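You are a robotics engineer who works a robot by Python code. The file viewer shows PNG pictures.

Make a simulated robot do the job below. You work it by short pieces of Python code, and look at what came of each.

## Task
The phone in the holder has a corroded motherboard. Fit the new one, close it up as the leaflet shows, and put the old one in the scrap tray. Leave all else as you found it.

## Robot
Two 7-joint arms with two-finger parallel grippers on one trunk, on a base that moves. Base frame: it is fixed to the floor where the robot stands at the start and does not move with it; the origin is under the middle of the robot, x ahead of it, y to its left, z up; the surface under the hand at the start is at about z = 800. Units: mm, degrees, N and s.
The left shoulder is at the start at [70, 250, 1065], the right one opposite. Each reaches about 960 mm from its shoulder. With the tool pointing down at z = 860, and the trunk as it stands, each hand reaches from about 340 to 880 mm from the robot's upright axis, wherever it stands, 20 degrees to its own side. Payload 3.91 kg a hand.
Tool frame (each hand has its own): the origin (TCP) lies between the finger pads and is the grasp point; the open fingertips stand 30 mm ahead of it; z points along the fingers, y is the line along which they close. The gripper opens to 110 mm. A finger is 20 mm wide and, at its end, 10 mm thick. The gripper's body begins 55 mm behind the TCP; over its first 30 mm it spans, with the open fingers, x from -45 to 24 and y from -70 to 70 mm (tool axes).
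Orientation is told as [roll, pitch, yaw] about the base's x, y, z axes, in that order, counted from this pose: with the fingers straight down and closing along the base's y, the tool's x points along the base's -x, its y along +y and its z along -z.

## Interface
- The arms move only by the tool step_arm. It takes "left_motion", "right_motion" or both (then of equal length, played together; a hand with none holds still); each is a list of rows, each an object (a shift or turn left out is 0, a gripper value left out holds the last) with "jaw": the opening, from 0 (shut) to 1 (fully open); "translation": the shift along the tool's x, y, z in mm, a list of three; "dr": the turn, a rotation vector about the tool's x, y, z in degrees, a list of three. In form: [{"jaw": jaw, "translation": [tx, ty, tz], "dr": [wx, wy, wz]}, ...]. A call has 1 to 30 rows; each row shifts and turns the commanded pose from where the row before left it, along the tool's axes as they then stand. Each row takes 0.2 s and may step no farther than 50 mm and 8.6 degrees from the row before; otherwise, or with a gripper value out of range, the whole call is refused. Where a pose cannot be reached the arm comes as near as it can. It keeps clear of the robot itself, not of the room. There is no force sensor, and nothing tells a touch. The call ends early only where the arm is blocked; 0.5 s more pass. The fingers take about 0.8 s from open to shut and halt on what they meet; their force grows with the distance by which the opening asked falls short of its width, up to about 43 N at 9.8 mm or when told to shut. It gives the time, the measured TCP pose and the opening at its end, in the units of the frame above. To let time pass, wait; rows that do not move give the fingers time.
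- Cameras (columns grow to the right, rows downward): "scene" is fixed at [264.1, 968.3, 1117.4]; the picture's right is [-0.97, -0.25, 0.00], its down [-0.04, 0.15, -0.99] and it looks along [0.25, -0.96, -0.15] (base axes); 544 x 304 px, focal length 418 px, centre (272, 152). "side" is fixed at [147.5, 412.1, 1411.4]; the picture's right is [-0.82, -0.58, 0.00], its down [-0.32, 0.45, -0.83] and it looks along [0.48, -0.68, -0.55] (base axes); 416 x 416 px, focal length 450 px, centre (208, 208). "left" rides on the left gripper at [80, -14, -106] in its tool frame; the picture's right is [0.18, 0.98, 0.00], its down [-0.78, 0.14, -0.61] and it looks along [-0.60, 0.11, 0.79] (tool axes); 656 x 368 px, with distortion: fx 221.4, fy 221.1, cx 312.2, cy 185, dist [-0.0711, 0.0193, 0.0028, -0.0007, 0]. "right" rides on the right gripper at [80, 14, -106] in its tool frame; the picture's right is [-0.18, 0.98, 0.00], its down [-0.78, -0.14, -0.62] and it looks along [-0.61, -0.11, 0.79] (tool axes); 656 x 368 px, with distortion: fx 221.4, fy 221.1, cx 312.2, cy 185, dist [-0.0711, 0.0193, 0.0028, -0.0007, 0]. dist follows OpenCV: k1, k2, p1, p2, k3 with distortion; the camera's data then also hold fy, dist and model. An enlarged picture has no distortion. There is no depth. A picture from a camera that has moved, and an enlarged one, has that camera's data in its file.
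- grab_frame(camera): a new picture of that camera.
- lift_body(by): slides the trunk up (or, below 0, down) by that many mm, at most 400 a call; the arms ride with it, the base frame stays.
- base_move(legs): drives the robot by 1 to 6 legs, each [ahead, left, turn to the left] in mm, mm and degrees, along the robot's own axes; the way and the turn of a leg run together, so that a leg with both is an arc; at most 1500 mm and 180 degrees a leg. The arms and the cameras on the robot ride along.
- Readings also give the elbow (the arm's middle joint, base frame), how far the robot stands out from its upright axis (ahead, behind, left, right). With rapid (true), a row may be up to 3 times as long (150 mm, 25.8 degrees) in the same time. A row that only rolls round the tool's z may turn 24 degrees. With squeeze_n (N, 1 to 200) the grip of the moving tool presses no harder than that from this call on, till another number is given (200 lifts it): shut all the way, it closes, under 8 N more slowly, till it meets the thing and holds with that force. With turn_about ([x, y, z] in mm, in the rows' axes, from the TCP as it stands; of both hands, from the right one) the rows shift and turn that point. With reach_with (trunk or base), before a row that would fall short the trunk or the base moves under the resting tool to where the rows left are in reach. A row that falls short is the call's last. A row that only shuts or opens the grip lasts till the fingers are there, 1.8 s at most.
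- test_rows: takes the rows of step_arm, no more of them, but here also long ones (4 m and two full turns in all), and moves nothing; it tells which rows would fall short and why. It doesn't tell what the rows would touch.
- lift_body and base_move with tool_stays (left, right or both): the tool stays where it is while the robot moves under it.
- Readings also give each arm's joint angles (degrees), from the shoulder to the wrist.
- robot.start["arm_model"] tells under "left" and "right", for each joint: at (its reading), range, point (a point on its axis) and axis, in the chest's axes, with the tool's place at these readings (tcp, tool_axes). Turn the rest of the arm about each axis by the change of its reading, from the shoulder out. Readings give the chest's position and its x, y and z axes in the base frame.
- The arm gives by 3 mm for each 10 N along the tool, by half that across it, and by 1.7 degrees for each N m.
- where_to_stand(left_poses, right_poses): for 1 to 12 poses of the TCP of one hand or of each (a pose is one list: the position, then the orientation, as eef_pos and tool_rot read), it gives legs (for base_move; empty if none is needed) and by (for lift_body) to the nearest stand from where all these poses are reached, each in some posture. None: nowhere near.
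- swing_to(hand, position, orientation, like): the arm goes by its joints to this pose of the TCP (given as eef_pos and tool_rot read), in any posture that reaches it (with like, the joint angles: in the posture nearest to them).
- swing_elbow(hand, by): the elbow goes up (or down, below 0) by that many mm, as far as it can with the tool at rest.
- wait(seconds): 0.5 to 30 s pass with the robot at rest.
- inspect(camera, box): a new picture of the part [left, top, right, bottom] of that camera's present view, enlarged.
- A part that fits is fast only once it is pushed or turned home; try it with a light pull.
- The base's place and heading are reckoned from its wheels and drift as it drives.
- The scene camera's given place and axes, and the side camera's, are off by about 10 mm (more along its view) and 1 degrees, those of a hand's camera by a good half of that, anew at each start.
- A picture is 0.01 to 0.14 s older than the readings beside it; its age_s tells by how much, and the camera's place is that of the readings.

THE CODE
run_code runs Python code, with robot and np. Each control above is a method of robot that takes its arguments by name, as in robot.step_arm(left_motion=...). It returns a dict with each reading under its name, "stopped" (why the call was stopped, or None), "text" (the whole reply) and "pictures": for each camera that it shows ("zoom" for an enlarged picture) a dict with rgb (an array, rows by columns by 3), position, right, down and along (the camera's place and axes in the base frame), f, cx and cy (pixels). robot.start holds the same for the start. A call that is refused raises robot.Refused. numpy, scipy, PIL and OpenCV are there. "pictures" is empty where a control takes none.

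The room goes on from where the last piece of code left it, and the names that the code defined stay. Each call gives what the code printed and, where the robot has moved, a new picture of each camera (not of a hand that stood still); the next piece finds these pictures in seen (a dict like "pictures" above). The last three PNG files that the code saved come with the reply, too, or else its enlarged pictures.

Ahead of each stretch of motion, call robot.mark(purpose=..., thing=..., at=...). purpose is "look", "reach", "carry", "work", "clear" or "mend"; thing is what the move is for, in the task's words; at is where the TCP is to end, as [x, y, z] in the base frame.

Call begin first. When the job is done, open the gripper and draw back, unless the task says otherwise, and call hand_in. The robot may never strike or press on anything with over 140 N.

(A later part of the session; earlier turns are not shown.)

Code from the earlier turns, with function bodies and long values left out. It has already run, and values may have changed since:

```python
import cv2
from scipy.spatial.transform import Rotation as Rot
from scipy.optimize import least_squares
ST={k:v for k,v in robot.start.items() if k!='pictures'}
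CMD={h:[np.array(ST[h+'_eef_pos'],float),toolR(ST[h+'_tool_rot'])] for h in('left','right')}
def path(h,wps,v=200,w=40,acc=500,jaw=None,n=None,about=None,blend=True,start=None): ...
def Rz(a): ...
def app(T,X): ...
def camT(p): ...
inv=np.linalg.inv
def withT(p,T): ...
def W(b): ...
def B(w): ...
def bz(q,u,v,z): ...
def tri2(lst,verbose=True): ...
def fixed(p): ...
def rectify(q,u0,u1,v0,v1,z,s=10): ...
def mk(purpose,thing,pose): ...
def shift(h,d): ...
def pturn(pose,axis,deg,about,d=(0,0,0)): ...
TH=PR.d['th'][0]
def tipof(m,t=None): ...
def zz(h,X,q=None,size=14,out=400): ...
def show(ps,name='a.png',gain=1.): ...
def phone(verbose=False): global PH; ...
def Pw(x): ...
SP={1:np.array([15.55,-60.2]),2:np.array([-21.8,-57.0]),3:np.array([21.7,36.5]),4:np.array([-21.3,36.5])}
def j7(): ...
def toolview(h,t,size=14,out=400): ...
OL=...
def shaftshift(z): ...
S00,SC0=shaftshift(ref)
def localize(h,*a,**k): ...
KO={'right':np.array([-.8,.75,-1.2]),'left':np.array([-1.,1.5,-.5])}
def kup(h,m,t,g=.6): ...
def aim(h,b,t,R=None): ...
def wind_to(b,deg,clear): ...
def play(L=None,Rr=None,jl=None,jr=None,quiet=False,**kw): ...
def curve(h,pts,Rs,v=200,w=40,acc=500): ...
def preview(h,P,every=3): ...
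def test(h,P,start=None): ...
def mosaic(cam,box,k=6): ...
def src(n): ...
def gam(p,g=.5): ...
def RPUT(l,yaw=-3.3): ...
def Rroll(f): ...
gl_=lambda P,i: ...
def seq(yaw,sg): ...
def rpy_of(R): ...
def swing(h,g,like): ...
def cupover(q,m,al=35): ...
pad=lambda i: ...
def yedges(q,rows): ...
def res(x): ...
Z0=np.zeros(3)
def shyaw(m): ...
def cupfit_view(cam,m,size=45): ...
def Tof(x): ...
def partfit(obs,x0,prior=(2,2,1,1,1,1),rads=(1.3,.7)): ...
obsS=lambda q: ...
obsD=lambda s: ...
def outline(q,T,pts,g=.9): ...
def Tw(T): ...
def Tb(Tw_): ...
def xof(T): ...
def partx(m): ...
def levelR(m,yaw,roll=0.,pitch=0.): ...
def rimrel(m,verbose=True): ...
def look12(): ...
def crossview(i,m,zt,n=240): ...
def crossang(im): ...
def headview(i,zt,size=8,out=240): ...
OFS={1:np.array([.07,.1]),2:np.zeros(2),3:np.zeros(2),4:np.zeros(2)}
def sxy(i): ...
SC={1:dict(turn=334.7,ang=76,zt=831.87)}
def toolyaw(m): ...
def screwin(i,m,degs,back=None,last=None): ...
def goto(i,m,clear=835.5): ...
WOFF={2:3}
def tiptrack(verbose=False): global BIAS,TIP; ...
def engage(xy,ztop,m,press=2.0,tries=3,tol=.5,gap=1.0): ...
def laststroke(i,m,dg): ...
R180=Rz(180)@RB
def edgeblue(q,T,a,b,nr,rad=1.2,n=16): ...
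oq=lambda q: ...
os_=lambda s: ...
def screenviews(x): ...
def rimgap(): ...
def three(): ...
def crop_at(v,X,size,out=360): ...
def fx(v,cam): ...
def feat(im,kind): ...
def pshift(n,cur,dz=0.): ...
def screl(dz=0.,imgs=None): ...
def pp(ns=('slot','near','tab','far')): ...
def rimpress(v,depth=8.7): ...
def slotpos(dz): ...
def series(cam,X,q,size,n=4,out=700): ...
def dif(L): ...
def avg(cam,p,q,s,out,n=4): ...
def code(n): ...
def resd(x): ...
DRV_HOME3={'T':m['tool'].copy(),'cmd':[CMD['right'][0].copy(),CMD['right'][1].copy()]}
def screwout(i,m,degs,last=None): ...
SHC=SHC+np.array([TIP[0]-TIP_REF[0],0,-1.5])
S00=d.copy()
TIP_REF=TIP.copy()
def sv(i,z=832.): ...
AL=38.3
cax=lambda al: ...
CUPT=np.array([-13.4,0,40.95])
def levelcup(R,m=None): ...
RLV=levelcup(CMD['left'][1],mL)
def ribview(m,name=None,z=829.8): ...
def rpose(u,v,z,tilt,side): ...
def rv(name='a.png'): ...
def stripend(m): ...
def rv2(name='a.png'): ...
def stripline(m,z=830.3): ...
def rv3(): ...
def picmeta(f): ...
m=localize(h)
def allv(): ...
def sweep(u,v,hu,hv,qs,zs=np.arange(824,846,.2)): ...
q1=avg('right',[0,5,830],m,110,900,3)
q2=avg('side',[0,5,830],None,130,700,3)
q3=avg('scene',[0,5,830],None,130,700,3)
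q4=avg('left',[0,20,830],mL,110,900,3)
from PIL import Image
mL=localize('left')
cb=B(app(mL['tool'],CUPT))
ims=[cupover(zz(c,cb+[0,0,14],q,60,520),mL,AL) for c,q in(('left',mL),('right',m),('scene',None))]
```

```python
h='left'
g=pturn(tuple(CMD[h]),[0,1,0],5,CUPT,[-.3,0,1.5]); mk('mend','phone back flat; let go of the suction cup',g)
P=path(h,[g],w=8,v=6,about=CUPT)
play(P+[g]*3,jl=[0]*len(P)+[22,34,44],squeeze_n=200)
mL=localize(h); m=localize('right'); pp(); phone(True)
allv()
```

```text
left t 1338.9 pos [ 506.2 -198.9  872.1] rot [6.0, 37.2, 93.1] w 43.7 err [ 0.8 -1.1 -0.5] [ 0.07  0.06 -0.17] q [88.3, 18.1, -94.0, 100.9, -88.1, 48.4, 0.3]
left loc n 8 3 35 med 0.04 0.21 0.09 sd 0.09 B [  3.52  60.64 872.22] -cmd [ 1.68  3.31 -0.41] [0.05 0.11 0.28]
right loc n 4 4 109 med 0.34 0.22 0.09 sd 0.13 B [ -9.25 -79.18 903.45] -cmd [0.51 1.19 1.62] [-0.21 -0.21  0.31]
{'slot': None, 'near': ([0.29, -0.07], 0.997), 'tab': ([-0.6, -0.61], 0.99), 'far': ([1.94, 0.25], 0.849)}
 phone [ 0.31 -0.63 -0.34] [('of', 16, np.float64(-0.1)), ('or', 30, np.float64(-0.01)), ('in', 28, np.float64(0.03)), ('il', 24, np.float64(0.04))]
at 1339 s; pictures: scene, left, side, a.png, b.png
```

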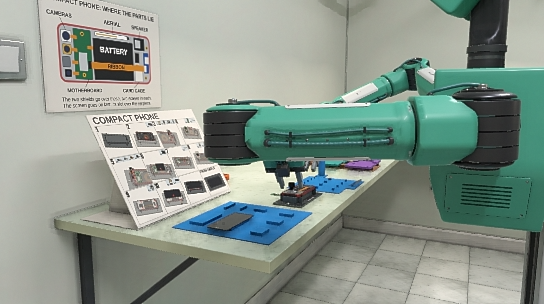

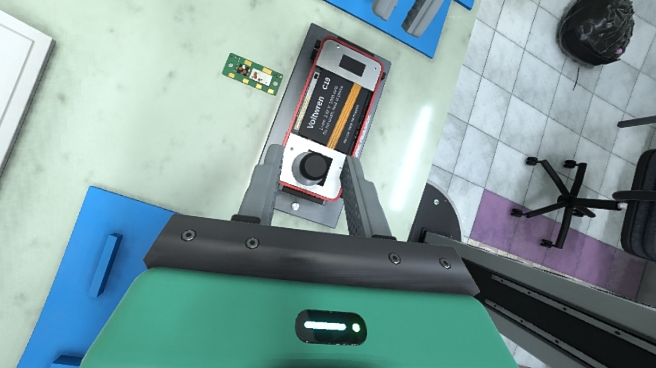

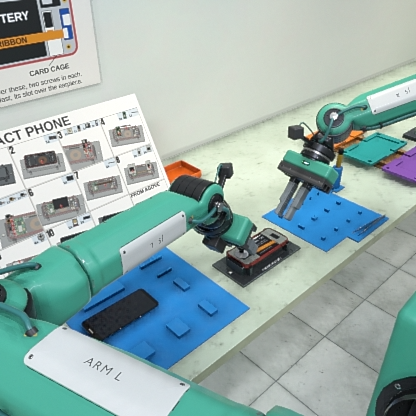

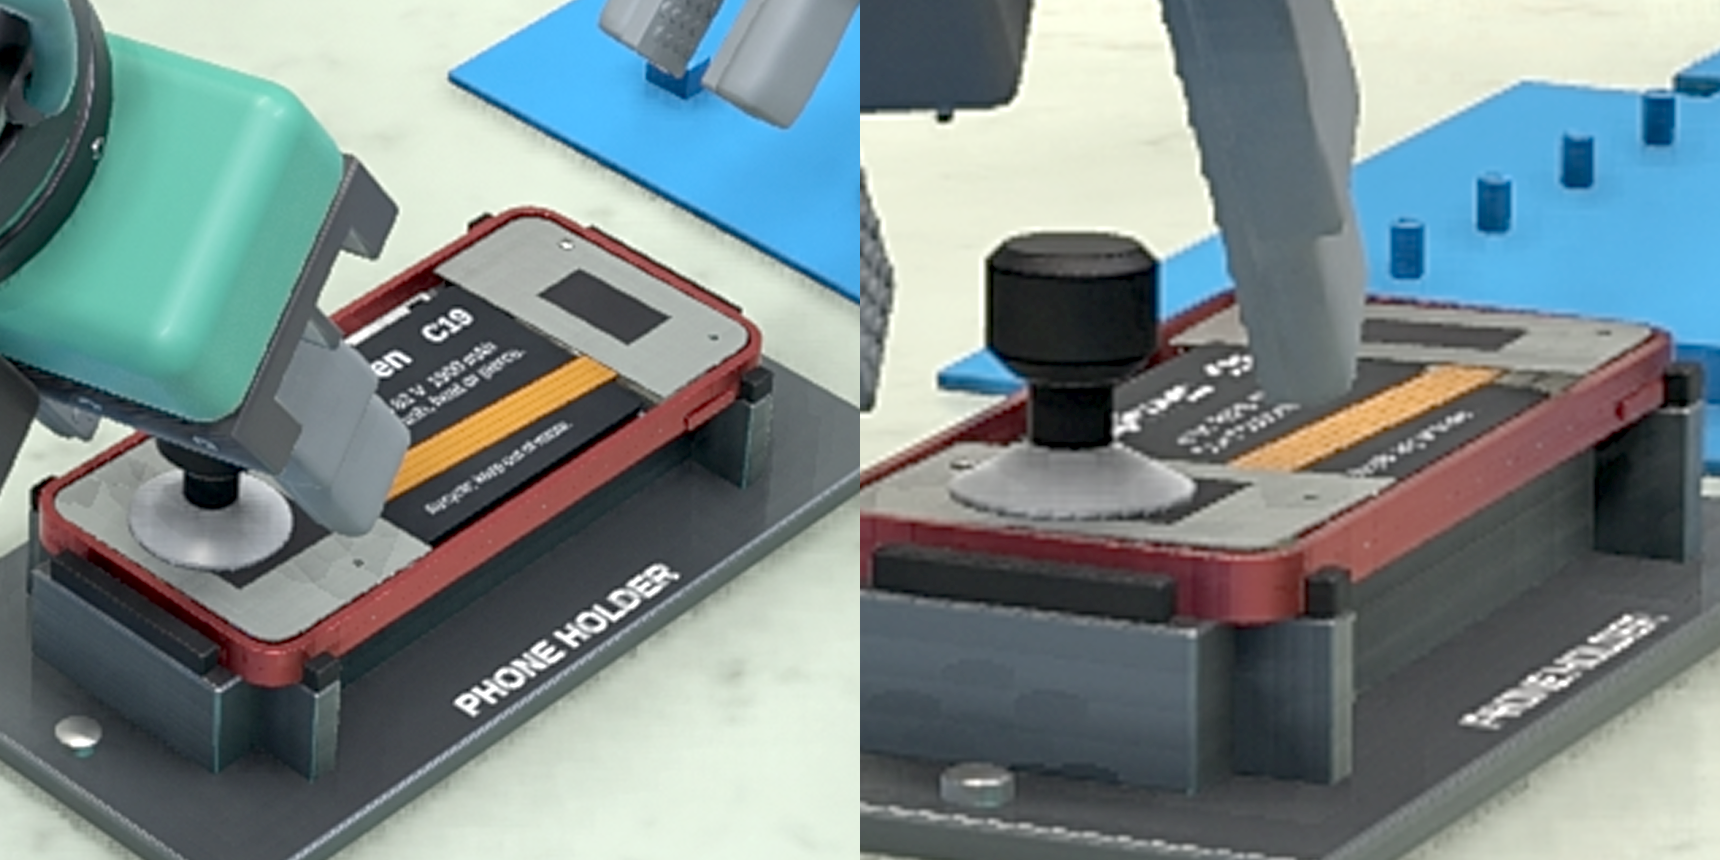

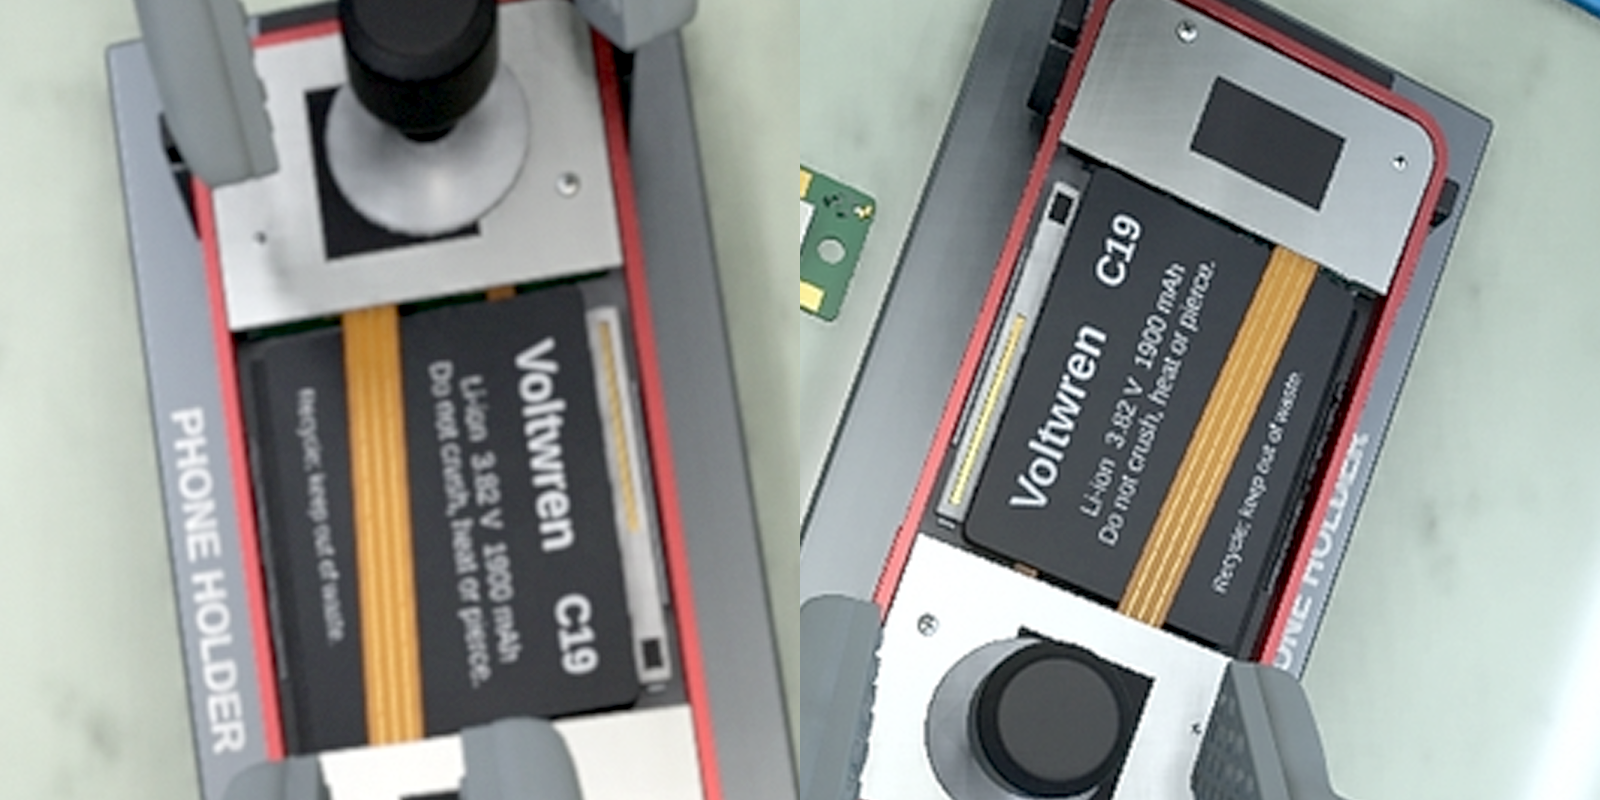

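```python
for i in (3,4): OFS[i]=np.array([0,.17])
rows=[]
for i in (4,2,3,1):
    c=[*sxy(i),830.5]
    rows.append(np.concatenate([gam(k,.9) for k in (avg('left',c,mL,10,360,2),avg('right',c,m,10,360,2),avg('side',c,None,12,360,3),avg('scene',c,None,16,360,4))],1))
Image.fromarray(np.concatenate(rows[:2])).save('a.png'); Image.fromarray(np.concatenate(rows[2:])).save('b.png')
QL=zz('left',[-2,-5,830],mL,150,1300); Image.fromarray(gam(dict(rgb=rectify(QL,-34,34,-70,70,829.5,11)),.8)).save('c.png')
```

```text
at 1339 s; pictures: a.png, b.png, c.png
```

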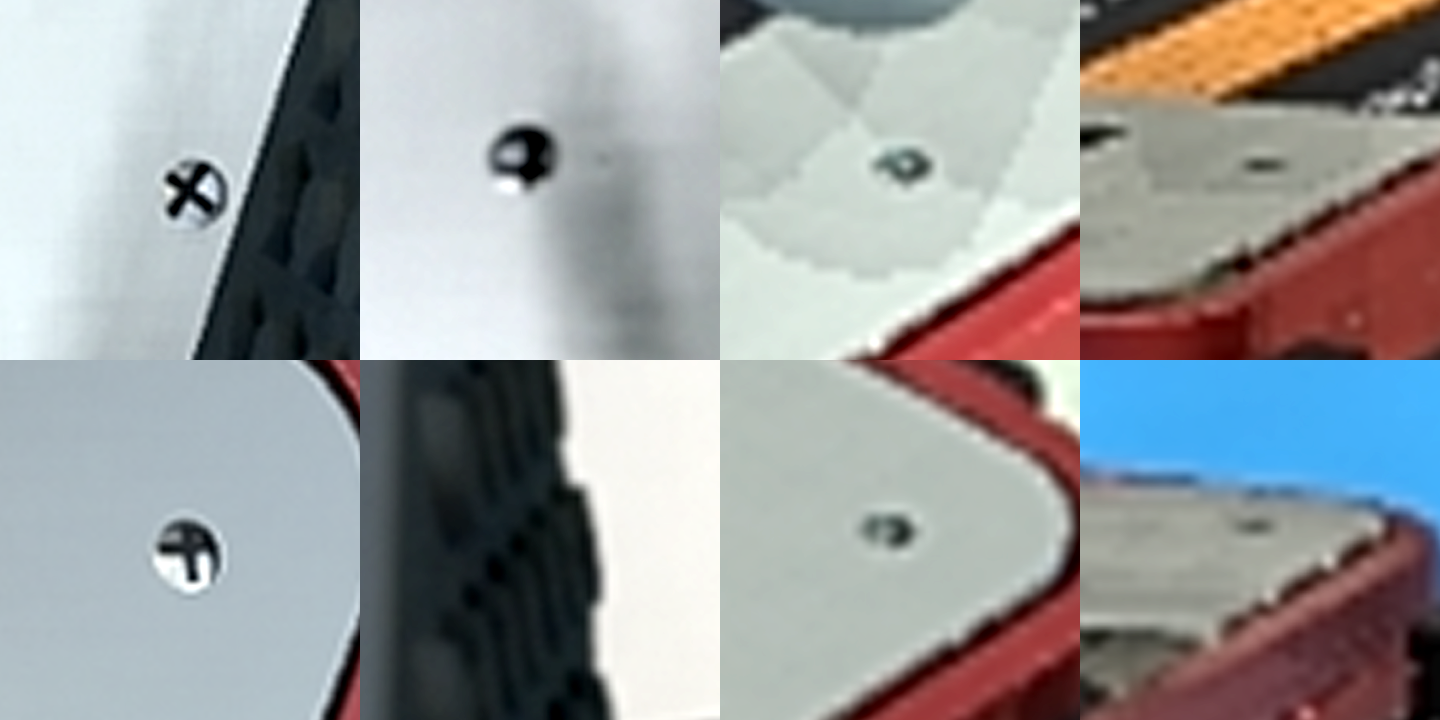

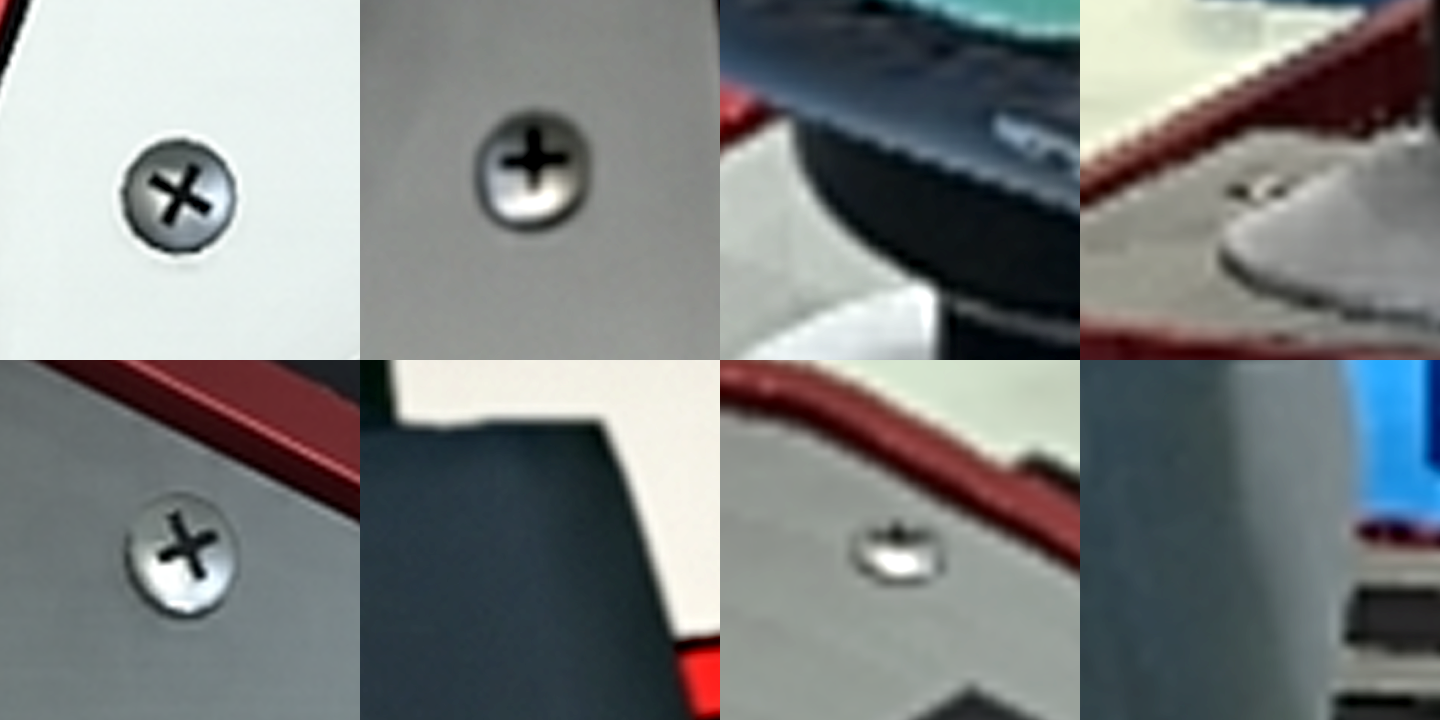

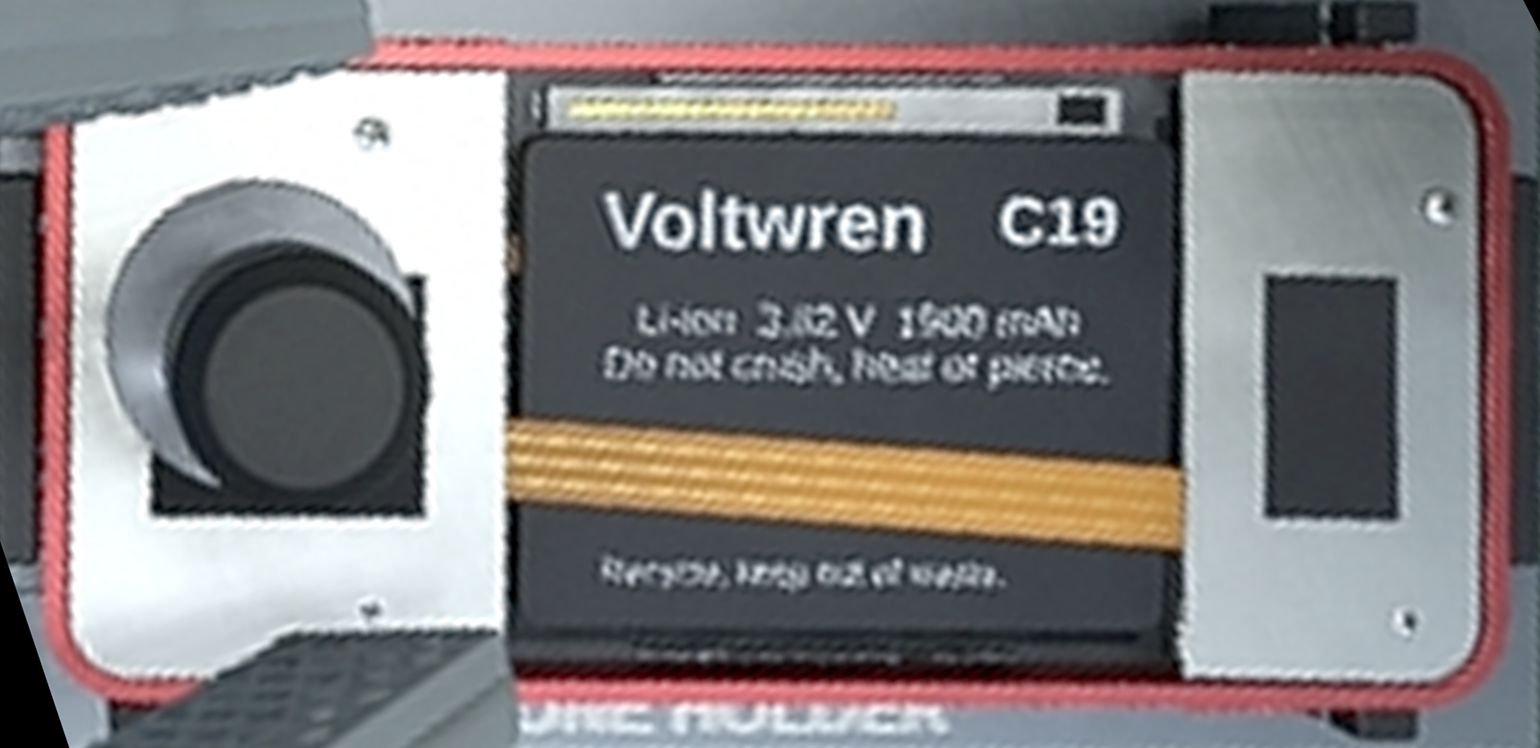

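```python
Image.fromarray(gam(avg('right',[0,24,826],m,62,1240,3),.5)[450:800]).save('b.png')
gl1=shift('left',[0,22,24]); gl=aim('left',[0,185,868],CUPT,RLV)
PL=curve('left',[gl1[0],gl[0]],[(1,RLV)],v=110,acc=200)
KO['right']=np.array([0.,1.3,1.3]); gR=aim('right',[55.5,-364.4,955],Z0,R180)
PR_=curve('right',[aim('right',[30,-220,975],Z0,R180)[0],gR[0]],[(.9,R180),(1,R180)],v=190,w=38,acc=300)
print([B(p).round(0).tolist() for p,R in PL]); print([B(p).round(0).tolist() for p,R in PR_])
if test('left',PL) and test('right',PR_):
    mk('mend','screwdriver',gR); play(PL,PR_,jr=list(np.linspace(13,30,len(PR_))),squeeze_n=200)
    mL=localize('left'); m=localize('right')
    b=zz('right',[54.8,-364.4,890],m,70,600); cs=fixed(mosaic('side',[310,130,366,200],6)); s2=zz('side',[54.8,-364.4,885],cs,70,600)
    show([gam(b,.7),gam(s2,.7)],'a.png')
```

```text
[[2.0, 60.0, 875.0], [2.0, 67.0, 883.0], [2.0, 81.0, 894.0], [0.0, 102.0, 899.0], [-1.0, 122.0, 901.0], [-2.0, 143.0, 903.0], [-3.0, 164.0, 905.0], [-4.0, 182.0, 906.0], [-5.0, 193.0, 907.0], [-5.0, 196.0, 908.0]]
[[-9.0, -83.0, 903.0], [-7.0, -92.0, 908.0], [-3.0, -106.0, 915.0], [3.0, -124.0, 924.0], [8.0, -143.0, 934.0], [13.0, -161.0, 943.0], [18.0, -179.0, 952.0], [23.0, -198.0, 961.0], [28.0, -218.0, 967.0], [33.0, -239.0, 969.0], [37.0, -259.0, 968.0], [40.0, -280.0, 966.0], [44.0, -301.0, 963.0], [48.0, -322.0, 960.0], [52.0, -343.0, 957.0], [55.0, -360.0, 954.0], [56.0, -366.0, 954.0]]
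every row is in reach
every row is in reach
left t 1342.6 pos [527.1 -60.  907.1] rot [0.2, 38.5, 89.7] w 43.7 err [ 1.1  0.2 -0.5] [-0.08  0.28 -0.02] q [90.2, 38.7, -91.2, 113.6, -84.4, 50.8, -9.6]
right t 1342.6 pos [ 469.9 -624.7  956.5] rot [0.1, 0.2, 168.1] w 29.9 err [-4.3 -1.6  2.6] [-0.15 -0.14 -0.48] q [-26.6, 132.8, 1.2, 90.4, -47.9, 63.6, 5.1]
left loc n 9 3 37 med 0.03 0.08 0.09 sd 0.08 B [ -4.06 200.03 908.23] -cmd [1.16 3.76 0.54] [-0.09  0.32  0.41]
right loc n 23 0 78 med 0.08 None 0.12 sd 0.07 B [  57.15 -364.02  956.48] -cmd [1.65 1.69 2.79] [-0.15 -0.23 -0.08]
at 1343 s; pictures: scene, right, left, side, b.png, a.png
```

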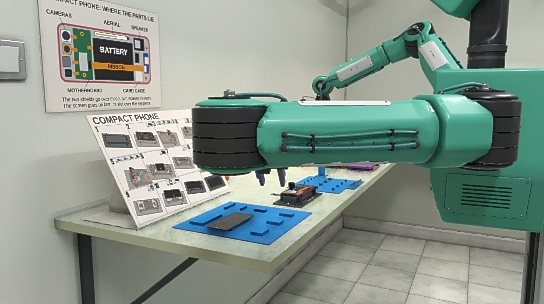

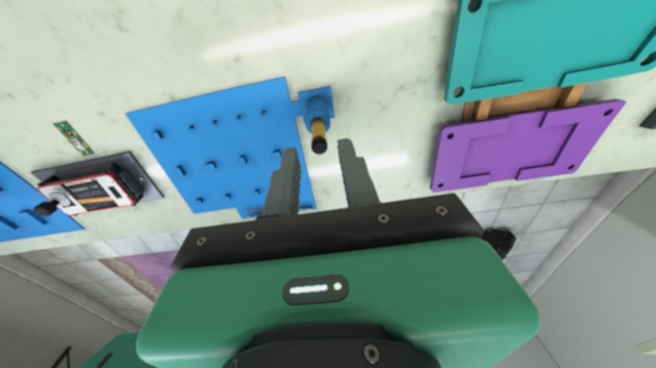

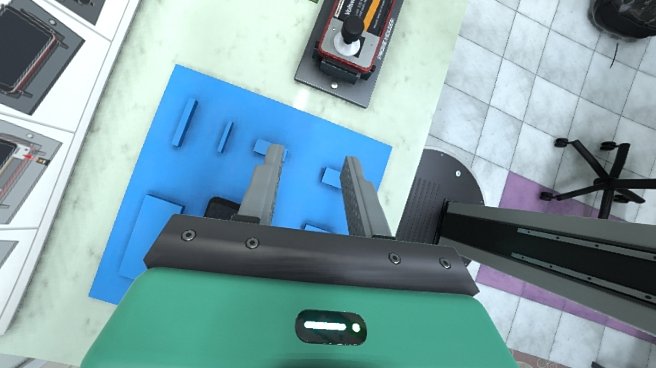

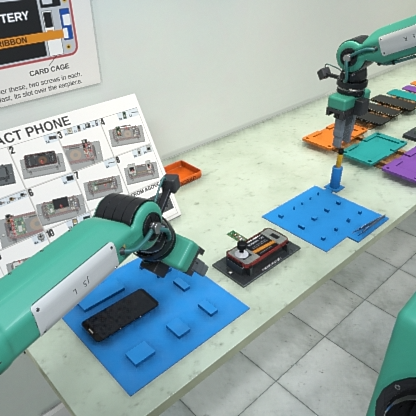

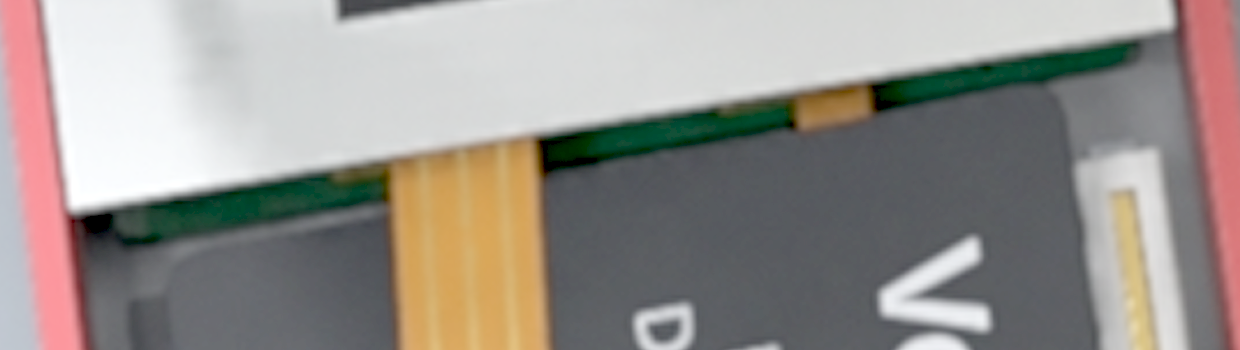

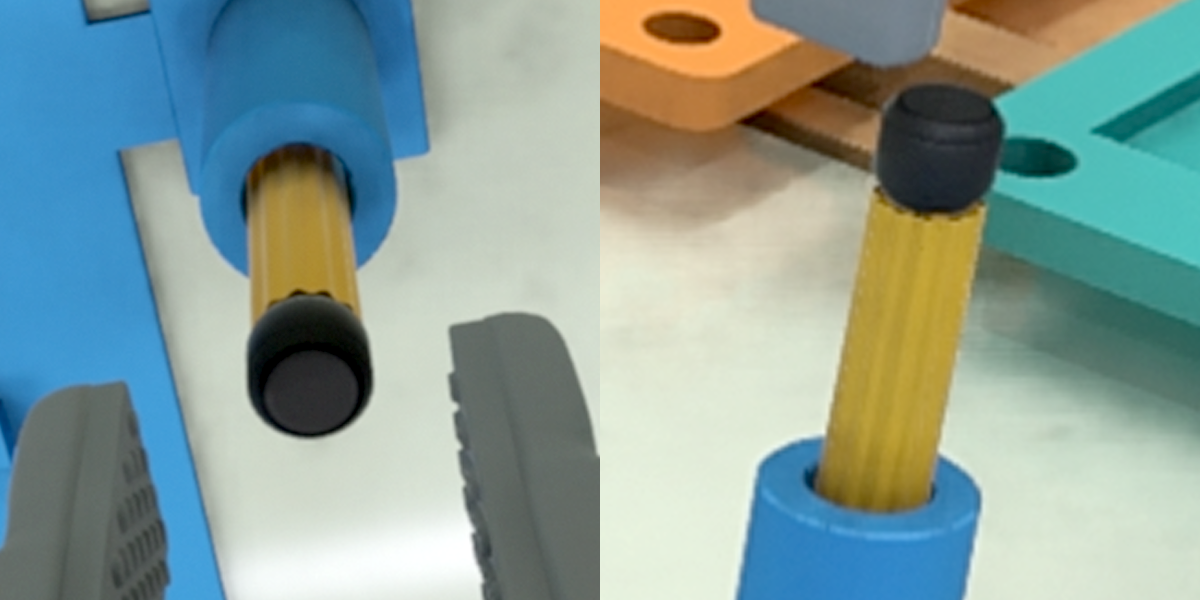

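```python
h='right'
e2=yedges(s2,range(235,430,15)); e1=yedges(b,range(185,285,10))
s_=least_squares(resd,[55,-364.5,0.0,0,6.5],loss='cauchy',f_scale=.1); xd=s_.x; print(xd.round(3),np.degrees(xd[2:4]).round(2),np.abs(s_.fun).mean(),'top',xd[:2]+xd[2:4]*20.5,'tip',xd[:2]-xd[2:4]*87.6)
if np.abs(s_.fun).mean()<.15 and np.hypot(xd[0]-55,xd[1]+364.4)<3:
    RD=Rot.from_rotvec(Rz(TH)@np.array([-xd[3],xd[2],0])).as_matrix()@R180
    kup(h,m,Z0,.8); tgt=np.r_[xd[:2]+xd[2:4]*5,895.2]; gR=aim(h,tgt,Z0,RD); mk('mend','screwdriver',gR)
    PR_=path(h,[gR],v=70,acc=200); play(Rr=PR_,jr=list(np.linspace(30,22,len(PR_))))
    m=localize(h); e=tgt-B(m['tool'][:3,3]); print('err',e.round(2))
    if np.hypot(*e[:2])<1.6:
        g=shift(h,[e[0]*.7,e[1]*.7,0]); play(Rr=[g]*6,jr=[20,17,0,0,0,0],squeeze_n=200)
        m=localize(h); print(B(m['tool'][:3,3]).round(2),B(app(m['tool'],np.array([0,0,92.9]))).round(2))
```

```text
[  53.892 -365.189   -0.01    -0.025    6.452] [-0.56 -1.45] 0.09976076588561499 top [  53.69323218 -365.70777655] tip [  54.74276263 -362.96977621]
right t 1344.3 pos [ 467.5 -624.5  895.6] rot [-1.0, 0.8, 168.2] w 21.7 err [-3.5 -0.8  2.7] [-0.47 -0.18 -0.37] q [-31.8, 130.3, 1.0, 91.9, -49.9, 56.7, 5.7]
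right loc n 20 0 50 med 0.07 None 0.09 sd 0.07 B [  54.4  -366.25  895.24] -cmd [1.84 0.66 2.58] [-0.46 -0.33 -0.07]
err [-0.55  0.94 -0.04]
right t 1346.3 pos [ 468.2 -624.9  896.2] rot [-1.1, 0.8, 168.2] w 12.6 err [-2.6 -2.   3.3] [-0.37 -0.2  -0.37] q [-31.8, 130.3, 1.1, 92.0, -49.9, 56.7, 5.8]
right loc n 21 0 48 med 0.06 None 0.09 sd 0.07 B [  53.96 -365.14  895.31] -cmd [1.81 1.08 2.63] [-0.35 -0.3  -0.09]
[  53.96 -365.14  895.31] [  55.32 -363.35  802.44]
at 1346 s; pictures: scene, right, side, 16053_zoom.png, 16054_zoom.png, 16055_zoom.png
```

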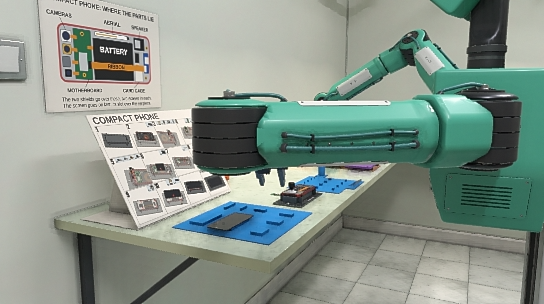

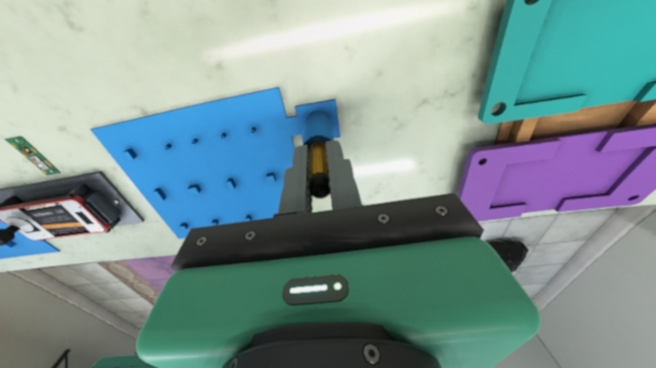

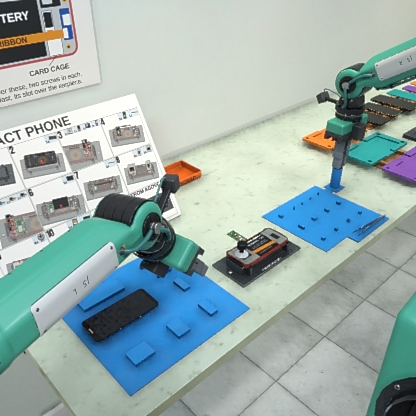

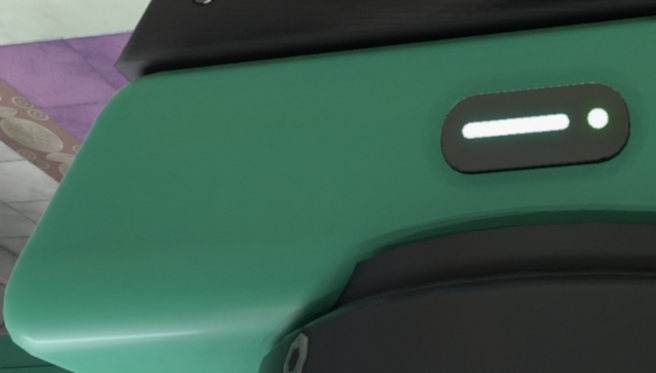

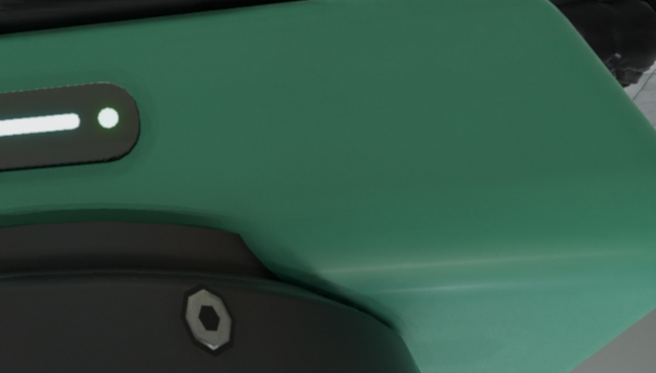

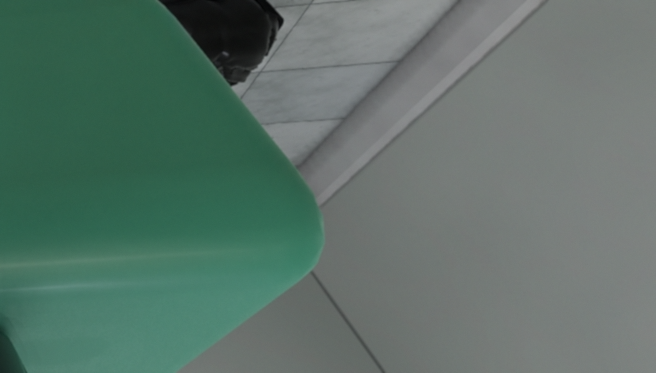

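```python
h='right'; TIP=np.array([0.,0,92.6]); DRV_HOME4={'T':m['tool'].copy(),'cmd':[CMD[h][0].copy(),CMD[h][1].copy()]}
p0,R0=CMD[h]; g1=(p0+R0@np.array([0,0,-70.]),R0); P1=path(h,[g1],v=100,acc=300)
RV=Rz(-105)@R180; KO[h]=np.array([0.,.8,1.8])
keep=CMD[h]; CMD[h]=list(g1); xy=sxy(1); g=aim(h,[*xy,837],TIP,RV)
P2=curve(h,[W([54,-340,978]),W([*xy+[0,-15],965]),g[0]],[(.85,RV),(1,RV)],v=200,w=40,acc=350); CMD[h]=keep
P=P1+P2; print(len(P)); preview(h,P,4)
if test(h,P):
    mk('mend','screwdriver to the small shield',g); play(Rr=P)
    phone(True); m=localize(h); print(tipof(m),j7(),toolyaw(m))
    a=toolview('right',TIP,14,480); b_=avg('side',tipof(m)-[0,0,2],None,14,480,2); c_=avg('left',tipof(m)-[0,0,2],mL,14,480,2); d_=avg('scene',tipof(m)-[0,0,2],None,18,480,3)
    show([gam(a,.8),gam(b_,.8),gam(c_,.8),gam(d_,.8)],'a.png')
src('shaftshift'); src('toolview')
```

```text
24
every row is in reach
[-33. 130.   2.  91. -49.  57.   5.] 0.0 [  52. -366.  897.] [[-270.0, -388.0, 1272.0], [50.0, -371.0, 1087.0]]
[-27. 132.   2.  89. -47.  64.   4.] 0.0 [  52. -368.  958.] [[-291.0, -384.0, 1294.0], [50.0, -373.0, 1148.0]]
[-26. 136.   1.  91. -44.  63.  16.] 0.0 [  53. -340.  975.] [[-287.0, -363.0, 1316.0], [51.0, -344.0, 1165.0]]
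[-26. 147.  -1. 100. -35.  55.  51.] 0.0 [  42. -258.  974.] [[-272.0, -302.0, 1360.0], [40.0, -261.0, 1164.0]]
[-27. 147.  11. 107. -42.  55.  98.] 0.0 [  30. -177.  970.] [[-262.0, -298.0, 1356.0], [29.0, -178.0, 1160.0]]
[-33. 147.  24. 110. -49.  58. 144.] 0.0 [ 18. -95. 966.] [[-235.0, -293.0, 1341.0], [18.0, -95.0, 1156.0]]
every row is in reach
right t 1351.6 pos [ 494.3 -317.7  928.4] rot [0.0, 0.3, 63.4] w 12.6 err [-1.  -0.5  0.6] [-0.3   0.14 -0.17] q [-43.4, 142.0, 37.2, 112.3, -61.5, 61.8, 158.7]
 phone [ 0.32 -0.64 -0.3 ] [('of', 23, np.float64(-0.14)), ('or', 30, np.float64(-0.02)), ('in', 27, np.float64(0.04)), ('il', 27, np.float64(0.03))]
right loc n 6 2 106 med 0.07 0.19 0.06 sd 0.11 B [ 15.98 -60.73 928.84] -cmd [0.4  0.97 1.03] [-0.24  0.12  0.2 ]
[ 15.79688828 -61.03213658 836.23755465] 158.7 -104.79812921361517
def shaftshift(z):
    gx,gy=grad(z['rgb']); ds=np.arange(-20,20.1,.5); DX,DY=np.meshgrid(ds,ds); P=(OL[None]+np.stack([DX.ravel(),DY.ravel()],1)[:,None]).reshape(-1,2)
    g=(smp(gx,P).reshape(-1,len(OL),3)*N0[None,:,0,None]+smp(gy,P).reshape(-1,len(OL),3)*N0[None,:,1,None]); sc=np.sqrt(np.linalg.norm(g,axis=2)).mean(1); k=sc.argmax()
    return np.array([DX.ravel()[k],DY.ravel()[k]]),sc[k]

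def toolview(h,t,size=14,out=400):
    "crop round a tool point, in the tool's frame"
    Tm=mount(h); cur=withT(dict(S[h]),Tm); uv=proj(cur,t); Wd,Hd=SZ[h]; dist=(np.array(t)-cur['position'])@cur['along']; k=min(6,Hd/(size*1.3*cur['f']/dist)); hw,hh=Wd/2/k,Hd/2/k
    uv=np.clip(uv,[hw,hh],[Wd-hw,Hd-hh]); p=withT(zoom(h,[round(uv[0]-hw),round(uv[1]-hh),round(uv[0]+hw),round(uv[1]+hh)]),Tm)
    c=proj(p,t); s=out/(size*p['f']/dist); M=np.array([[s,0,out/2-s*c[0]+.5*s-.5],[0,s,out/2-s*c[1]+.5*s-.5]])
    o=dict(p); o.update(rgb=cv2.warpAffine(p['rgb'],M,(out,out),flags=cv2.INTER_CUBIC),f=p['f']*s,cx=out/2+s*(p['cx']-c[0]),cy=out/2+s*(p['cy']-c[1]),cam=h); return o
at 1352 s; pictures: scene, right, side, a.png
```

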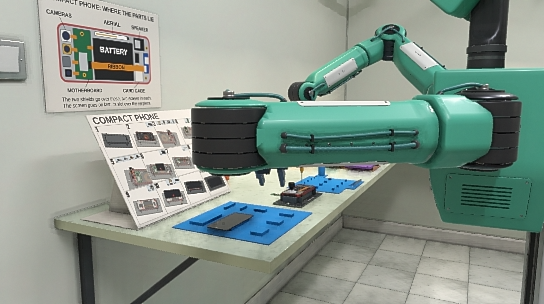

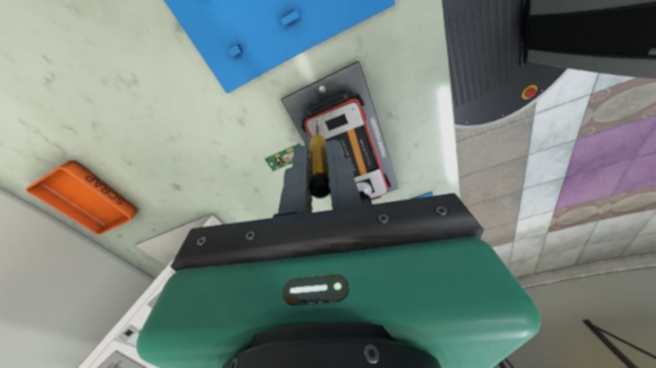

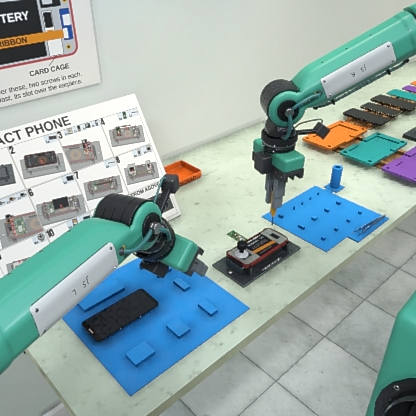

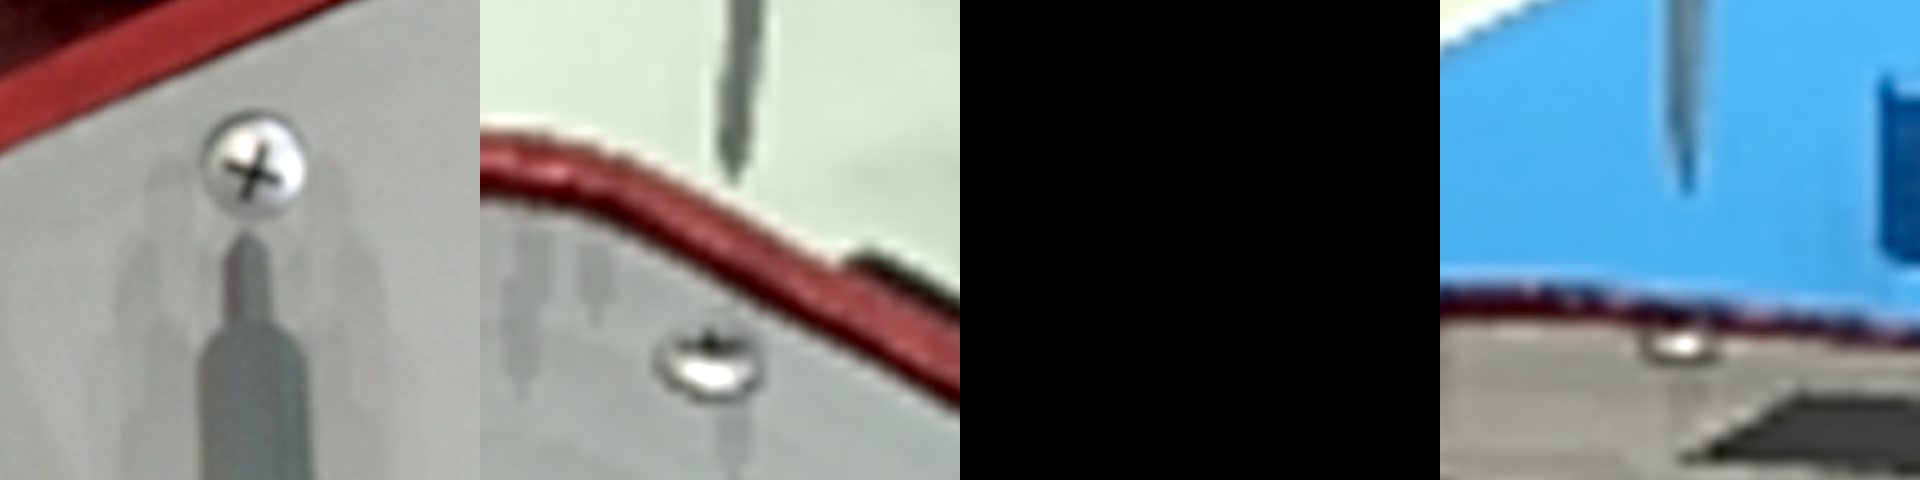

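```python
aw=withT(a,m['tool']@camT(a))
Xt=tri2([(aw,246,226),(b_,253,185),(d_,248,196)]); Xs=tri2([(aw,256,170),(b_,231,343),(d_,241,336)])
print('tip',app(inv(m['tool']),Xt).round(2),'screw',B(Xs).round(2),sxy(1),bz(aw,256,170,830.8).round(2),OFS)
Xt2=tri2([(aw,246,226),(b_,253,185)]); Xs2=tri2([(aw,256,170),(b_,231,343)]); print(app(inv(m['tool']),Xt2).round(2))
print(SHC,TIP_REF,SC0,S00)
z=toolview('right',SHC,14,280); d,sc=shaftshift(z); print(d,sc/SC0)
im=gam(z,.8).copy()
for p in OL+d: cv2.circle(im,(int(p[0]),int(p[1])),1,(255,0,0),-1)
Image.fromarray(cv2.resize(im,(560,560))).save('a.png')
```

```text
B [ 15.59 -61.26 836.01] miss [0.1, 0.17, 0.11]
B [ 15.46 -60.7  830.72] miss [0.18, 0.13, 0.12]
tip [ 0.27  0.14 92.83] screw [ 15.46 -60.7  830.72] [ 15.62520584 -60.81920289] [ 15.28 -60.76 830.77] {1: array([0.07, 0.1 ]), 2: array([0.  , 0.05]), 3: array([0.  , 0.17]), 4: array([0.  , 0.17])}
B [ 15.57 -61.26 836.17] miss [0.1, 0.1]
B [ 15.39 -60.72 830.84] miss [0.13, 0.13]
[ 0.28  0.16 92.67]
[ 0.75  0.   80.  ] [ 0.8   0.03 91.4 ] 8.627679 [4.5 1. ]
[ 6.5 -4. ] 1.0184909
at 1352 s; pictures: a.png
```

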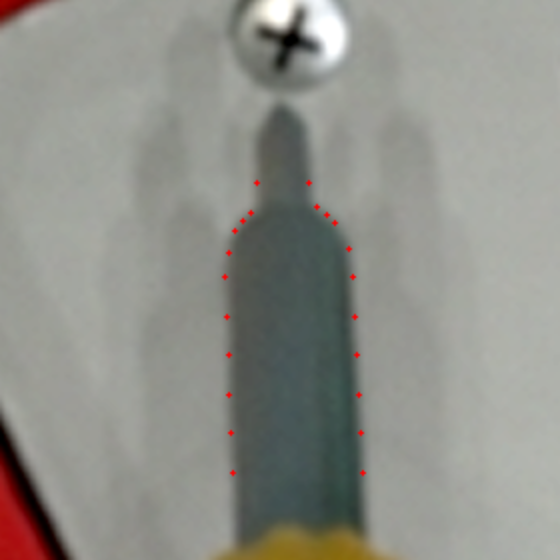

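```python
h='right'; TIP=np.array([.27,.14,92.75]); SHC=np.array([.25,0,81.3])
z=toolview('right',SHC,14,280); d,sc=shaftshift(z); print(d,sc/SC0); ref=z; S00=d.copy(); TIP_REF=TIP.copy(); tiptrack(True)
OFS[1]=np.array([15.43,-60.73])-Pw([*SP[1],830])[:2]
ca=crossang(crossview(1,m,830.8,240)); print(ca); SC[1]=dict(turn=0,ang=ca[1],zt=830.8,up=0.)
kup(h,m,TIP,.8); mk('mend','screw 1',aim(h,[*sxy(1),829.6],TIP))
m=wind_to([*sxy(1),832.6],-10,834.5); print(tipof(m).round(2),j7())
m,res,strip=screwout(1,m,[336,336]); print(res)
if strip: Image.fromarray(np.concatenate([np.pad(s_,((0,640-s_.shape[0]),(0,0),(0,0))) for s_ in strip],1)).save('a.png')
```

```text
[ 5.5 -4. ] 1.0301952
  tip [ 0.27  0.14 92.75] score 1.04 
(0.2907910943031311, 46, np.float64(-0.15), np.float64(0.3))
[ 15.17 -61.19 832.3 ] 168.4
  engage n 4 from [-0.19 -0.42 -0.5 ] -> [-0.07  0.76 -0.38]
  engage n 1 from [-0.05  0.35 -0.57] -> [-0.17 -0.05 -0.83]
  stroke 336 [-0.16 -0.07  0.25] z 830.22 j7 -160.9 PH [ 0.33 -0.17  0.24] TIP [ 0.28 -0.09 92.75]
  total 336 cross 26 expected 22 lag 4 q 0.29 off [-0.25  0.25] j7 168.1
  engage n 6 from [-0.64  0.02  0.07] -> [ 0.36  0.24 -0.54]
  engage n 2 from [-0.18  0.23 -0.36] -> [-0.18 -0.09 -1.1 ]
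  stroke 336 [-0.15 -0.02  0.52] z 830.54 j7 -160.5 PH [ 0.3  -0.13  0.3 ] TIP [ 0.05 -0.25 92.75]
  total 672 cross 2 expected 2 lag 0 q 0.32 off [-0.2   0.15] j7 167.8
done
at 1376 s; pictures: scene, right, side, a.png
```

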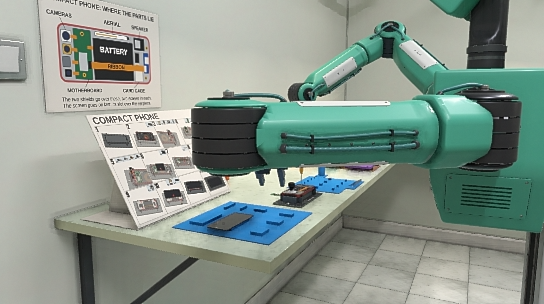

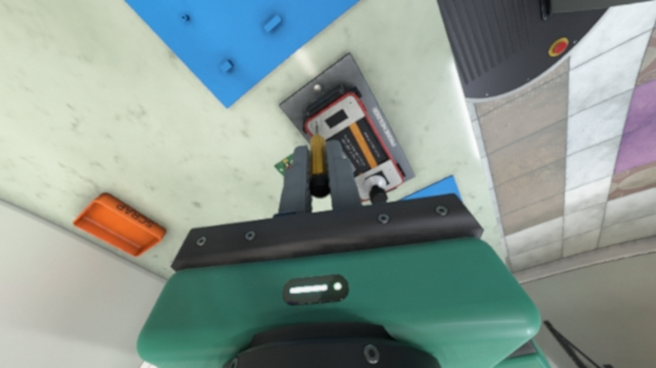

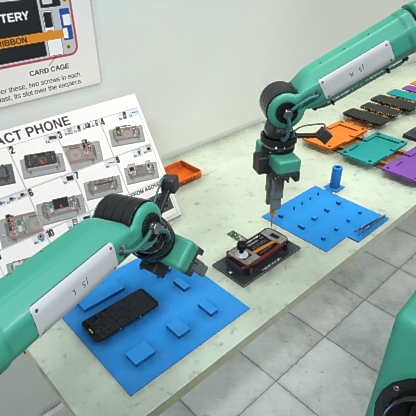

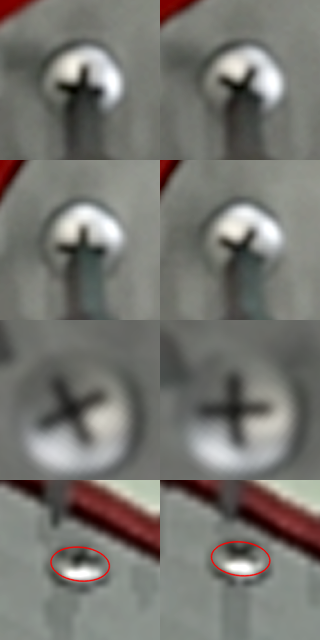

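```python
OFS[1]=OFS[1]+[-.1,.1]
m,res,strip=screwout(1,m,[336,336,230],last='stay'); print(res)
def strips(strip,name='a.png'):
    if strip: Image.fromarray(np.concatenate([np.pad(s_,((0,640-s_.shape[0]),(0,0),(0,0))) for s_ in strip],1)).save(name)
strips(strip)
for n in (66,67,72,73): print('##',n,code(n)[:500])
print(WOFF)
```

```text
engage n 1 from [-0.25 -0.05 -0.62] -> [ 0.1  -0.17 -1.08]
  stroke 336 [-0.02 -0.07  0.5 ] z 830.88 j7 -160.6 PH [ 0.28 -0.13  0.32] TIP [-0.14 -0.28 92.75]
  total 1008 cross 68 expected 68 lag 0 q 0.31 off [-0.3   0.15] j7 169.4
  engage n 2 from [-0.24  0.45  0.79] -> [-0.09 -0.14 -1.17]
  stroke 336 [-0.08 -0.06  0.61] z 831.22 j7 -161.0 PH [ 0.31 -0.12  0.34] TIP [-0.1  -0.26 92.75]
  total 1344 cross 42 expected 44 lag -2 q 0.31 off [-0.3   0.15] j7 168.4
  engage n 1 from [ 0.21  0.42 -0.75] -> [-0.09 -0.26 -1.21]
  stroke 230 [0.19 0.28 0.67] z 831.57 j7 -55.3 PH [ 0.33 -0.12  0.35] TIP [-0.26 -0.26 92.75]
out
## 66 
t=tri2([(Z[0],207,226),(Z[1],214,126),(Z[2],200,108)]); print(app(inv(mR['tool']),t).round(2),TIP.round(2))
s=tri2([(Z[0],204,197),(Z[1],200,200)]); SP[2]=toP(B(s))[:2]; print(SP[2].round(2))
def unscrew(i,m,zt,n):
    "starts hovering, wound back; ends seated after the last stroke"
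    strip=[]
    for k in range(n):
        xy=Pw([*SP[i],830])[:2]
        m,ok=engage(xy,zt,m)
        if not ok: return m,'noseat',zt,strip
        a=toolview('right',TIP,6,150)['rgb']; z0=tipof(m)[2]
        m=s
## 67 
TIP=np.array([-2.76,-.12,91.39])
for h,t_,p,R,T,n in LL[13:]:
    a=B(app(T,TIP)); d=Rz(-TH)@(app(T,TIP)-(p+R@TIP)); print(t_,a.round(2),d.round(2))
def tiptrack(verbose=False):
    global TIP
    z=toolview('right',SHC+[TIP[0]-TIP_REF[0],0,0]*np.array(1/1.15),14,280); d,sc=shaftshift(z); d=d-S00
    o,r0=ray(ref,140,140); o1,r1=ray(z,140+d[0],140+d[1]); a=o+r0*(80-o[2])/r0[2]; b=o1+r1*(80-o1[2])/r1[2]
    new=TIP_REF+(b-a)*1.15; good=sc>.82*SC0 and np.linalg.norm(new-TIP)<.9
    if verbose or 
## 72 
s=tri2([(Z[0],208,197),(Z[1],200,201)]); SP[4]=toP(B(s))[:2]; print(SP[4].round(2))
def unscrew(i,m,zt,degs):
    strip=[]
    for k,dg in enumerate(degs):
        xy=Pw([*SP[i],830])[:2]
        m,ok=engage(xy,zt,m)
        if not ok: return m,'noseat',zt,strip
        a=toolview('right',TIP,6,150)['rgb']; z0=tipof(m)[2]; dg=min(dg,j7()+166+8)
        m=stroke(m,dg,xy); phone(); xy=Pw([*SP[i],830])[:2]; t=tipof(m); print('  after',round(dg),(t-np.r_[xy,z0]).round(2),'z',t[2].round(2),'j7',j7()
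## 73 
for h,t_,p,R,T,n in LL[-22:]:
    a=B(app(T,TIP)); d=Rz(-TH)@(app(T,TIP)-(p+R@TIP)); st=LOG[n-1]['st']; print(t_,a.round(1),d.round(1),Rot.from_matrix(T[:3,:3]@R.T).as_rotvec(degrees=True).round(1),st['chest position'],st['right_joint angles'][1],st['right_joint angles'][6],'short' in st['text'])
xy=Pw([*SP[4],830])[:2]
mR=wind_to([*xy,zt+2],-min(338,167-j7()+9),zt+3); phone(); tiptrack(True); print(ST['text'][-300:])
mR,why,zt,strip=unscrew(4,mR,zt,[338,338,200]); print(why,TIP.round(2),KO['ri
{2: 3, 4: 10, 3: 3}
at 1396 s; pictures: scene, right, side, a.png
```

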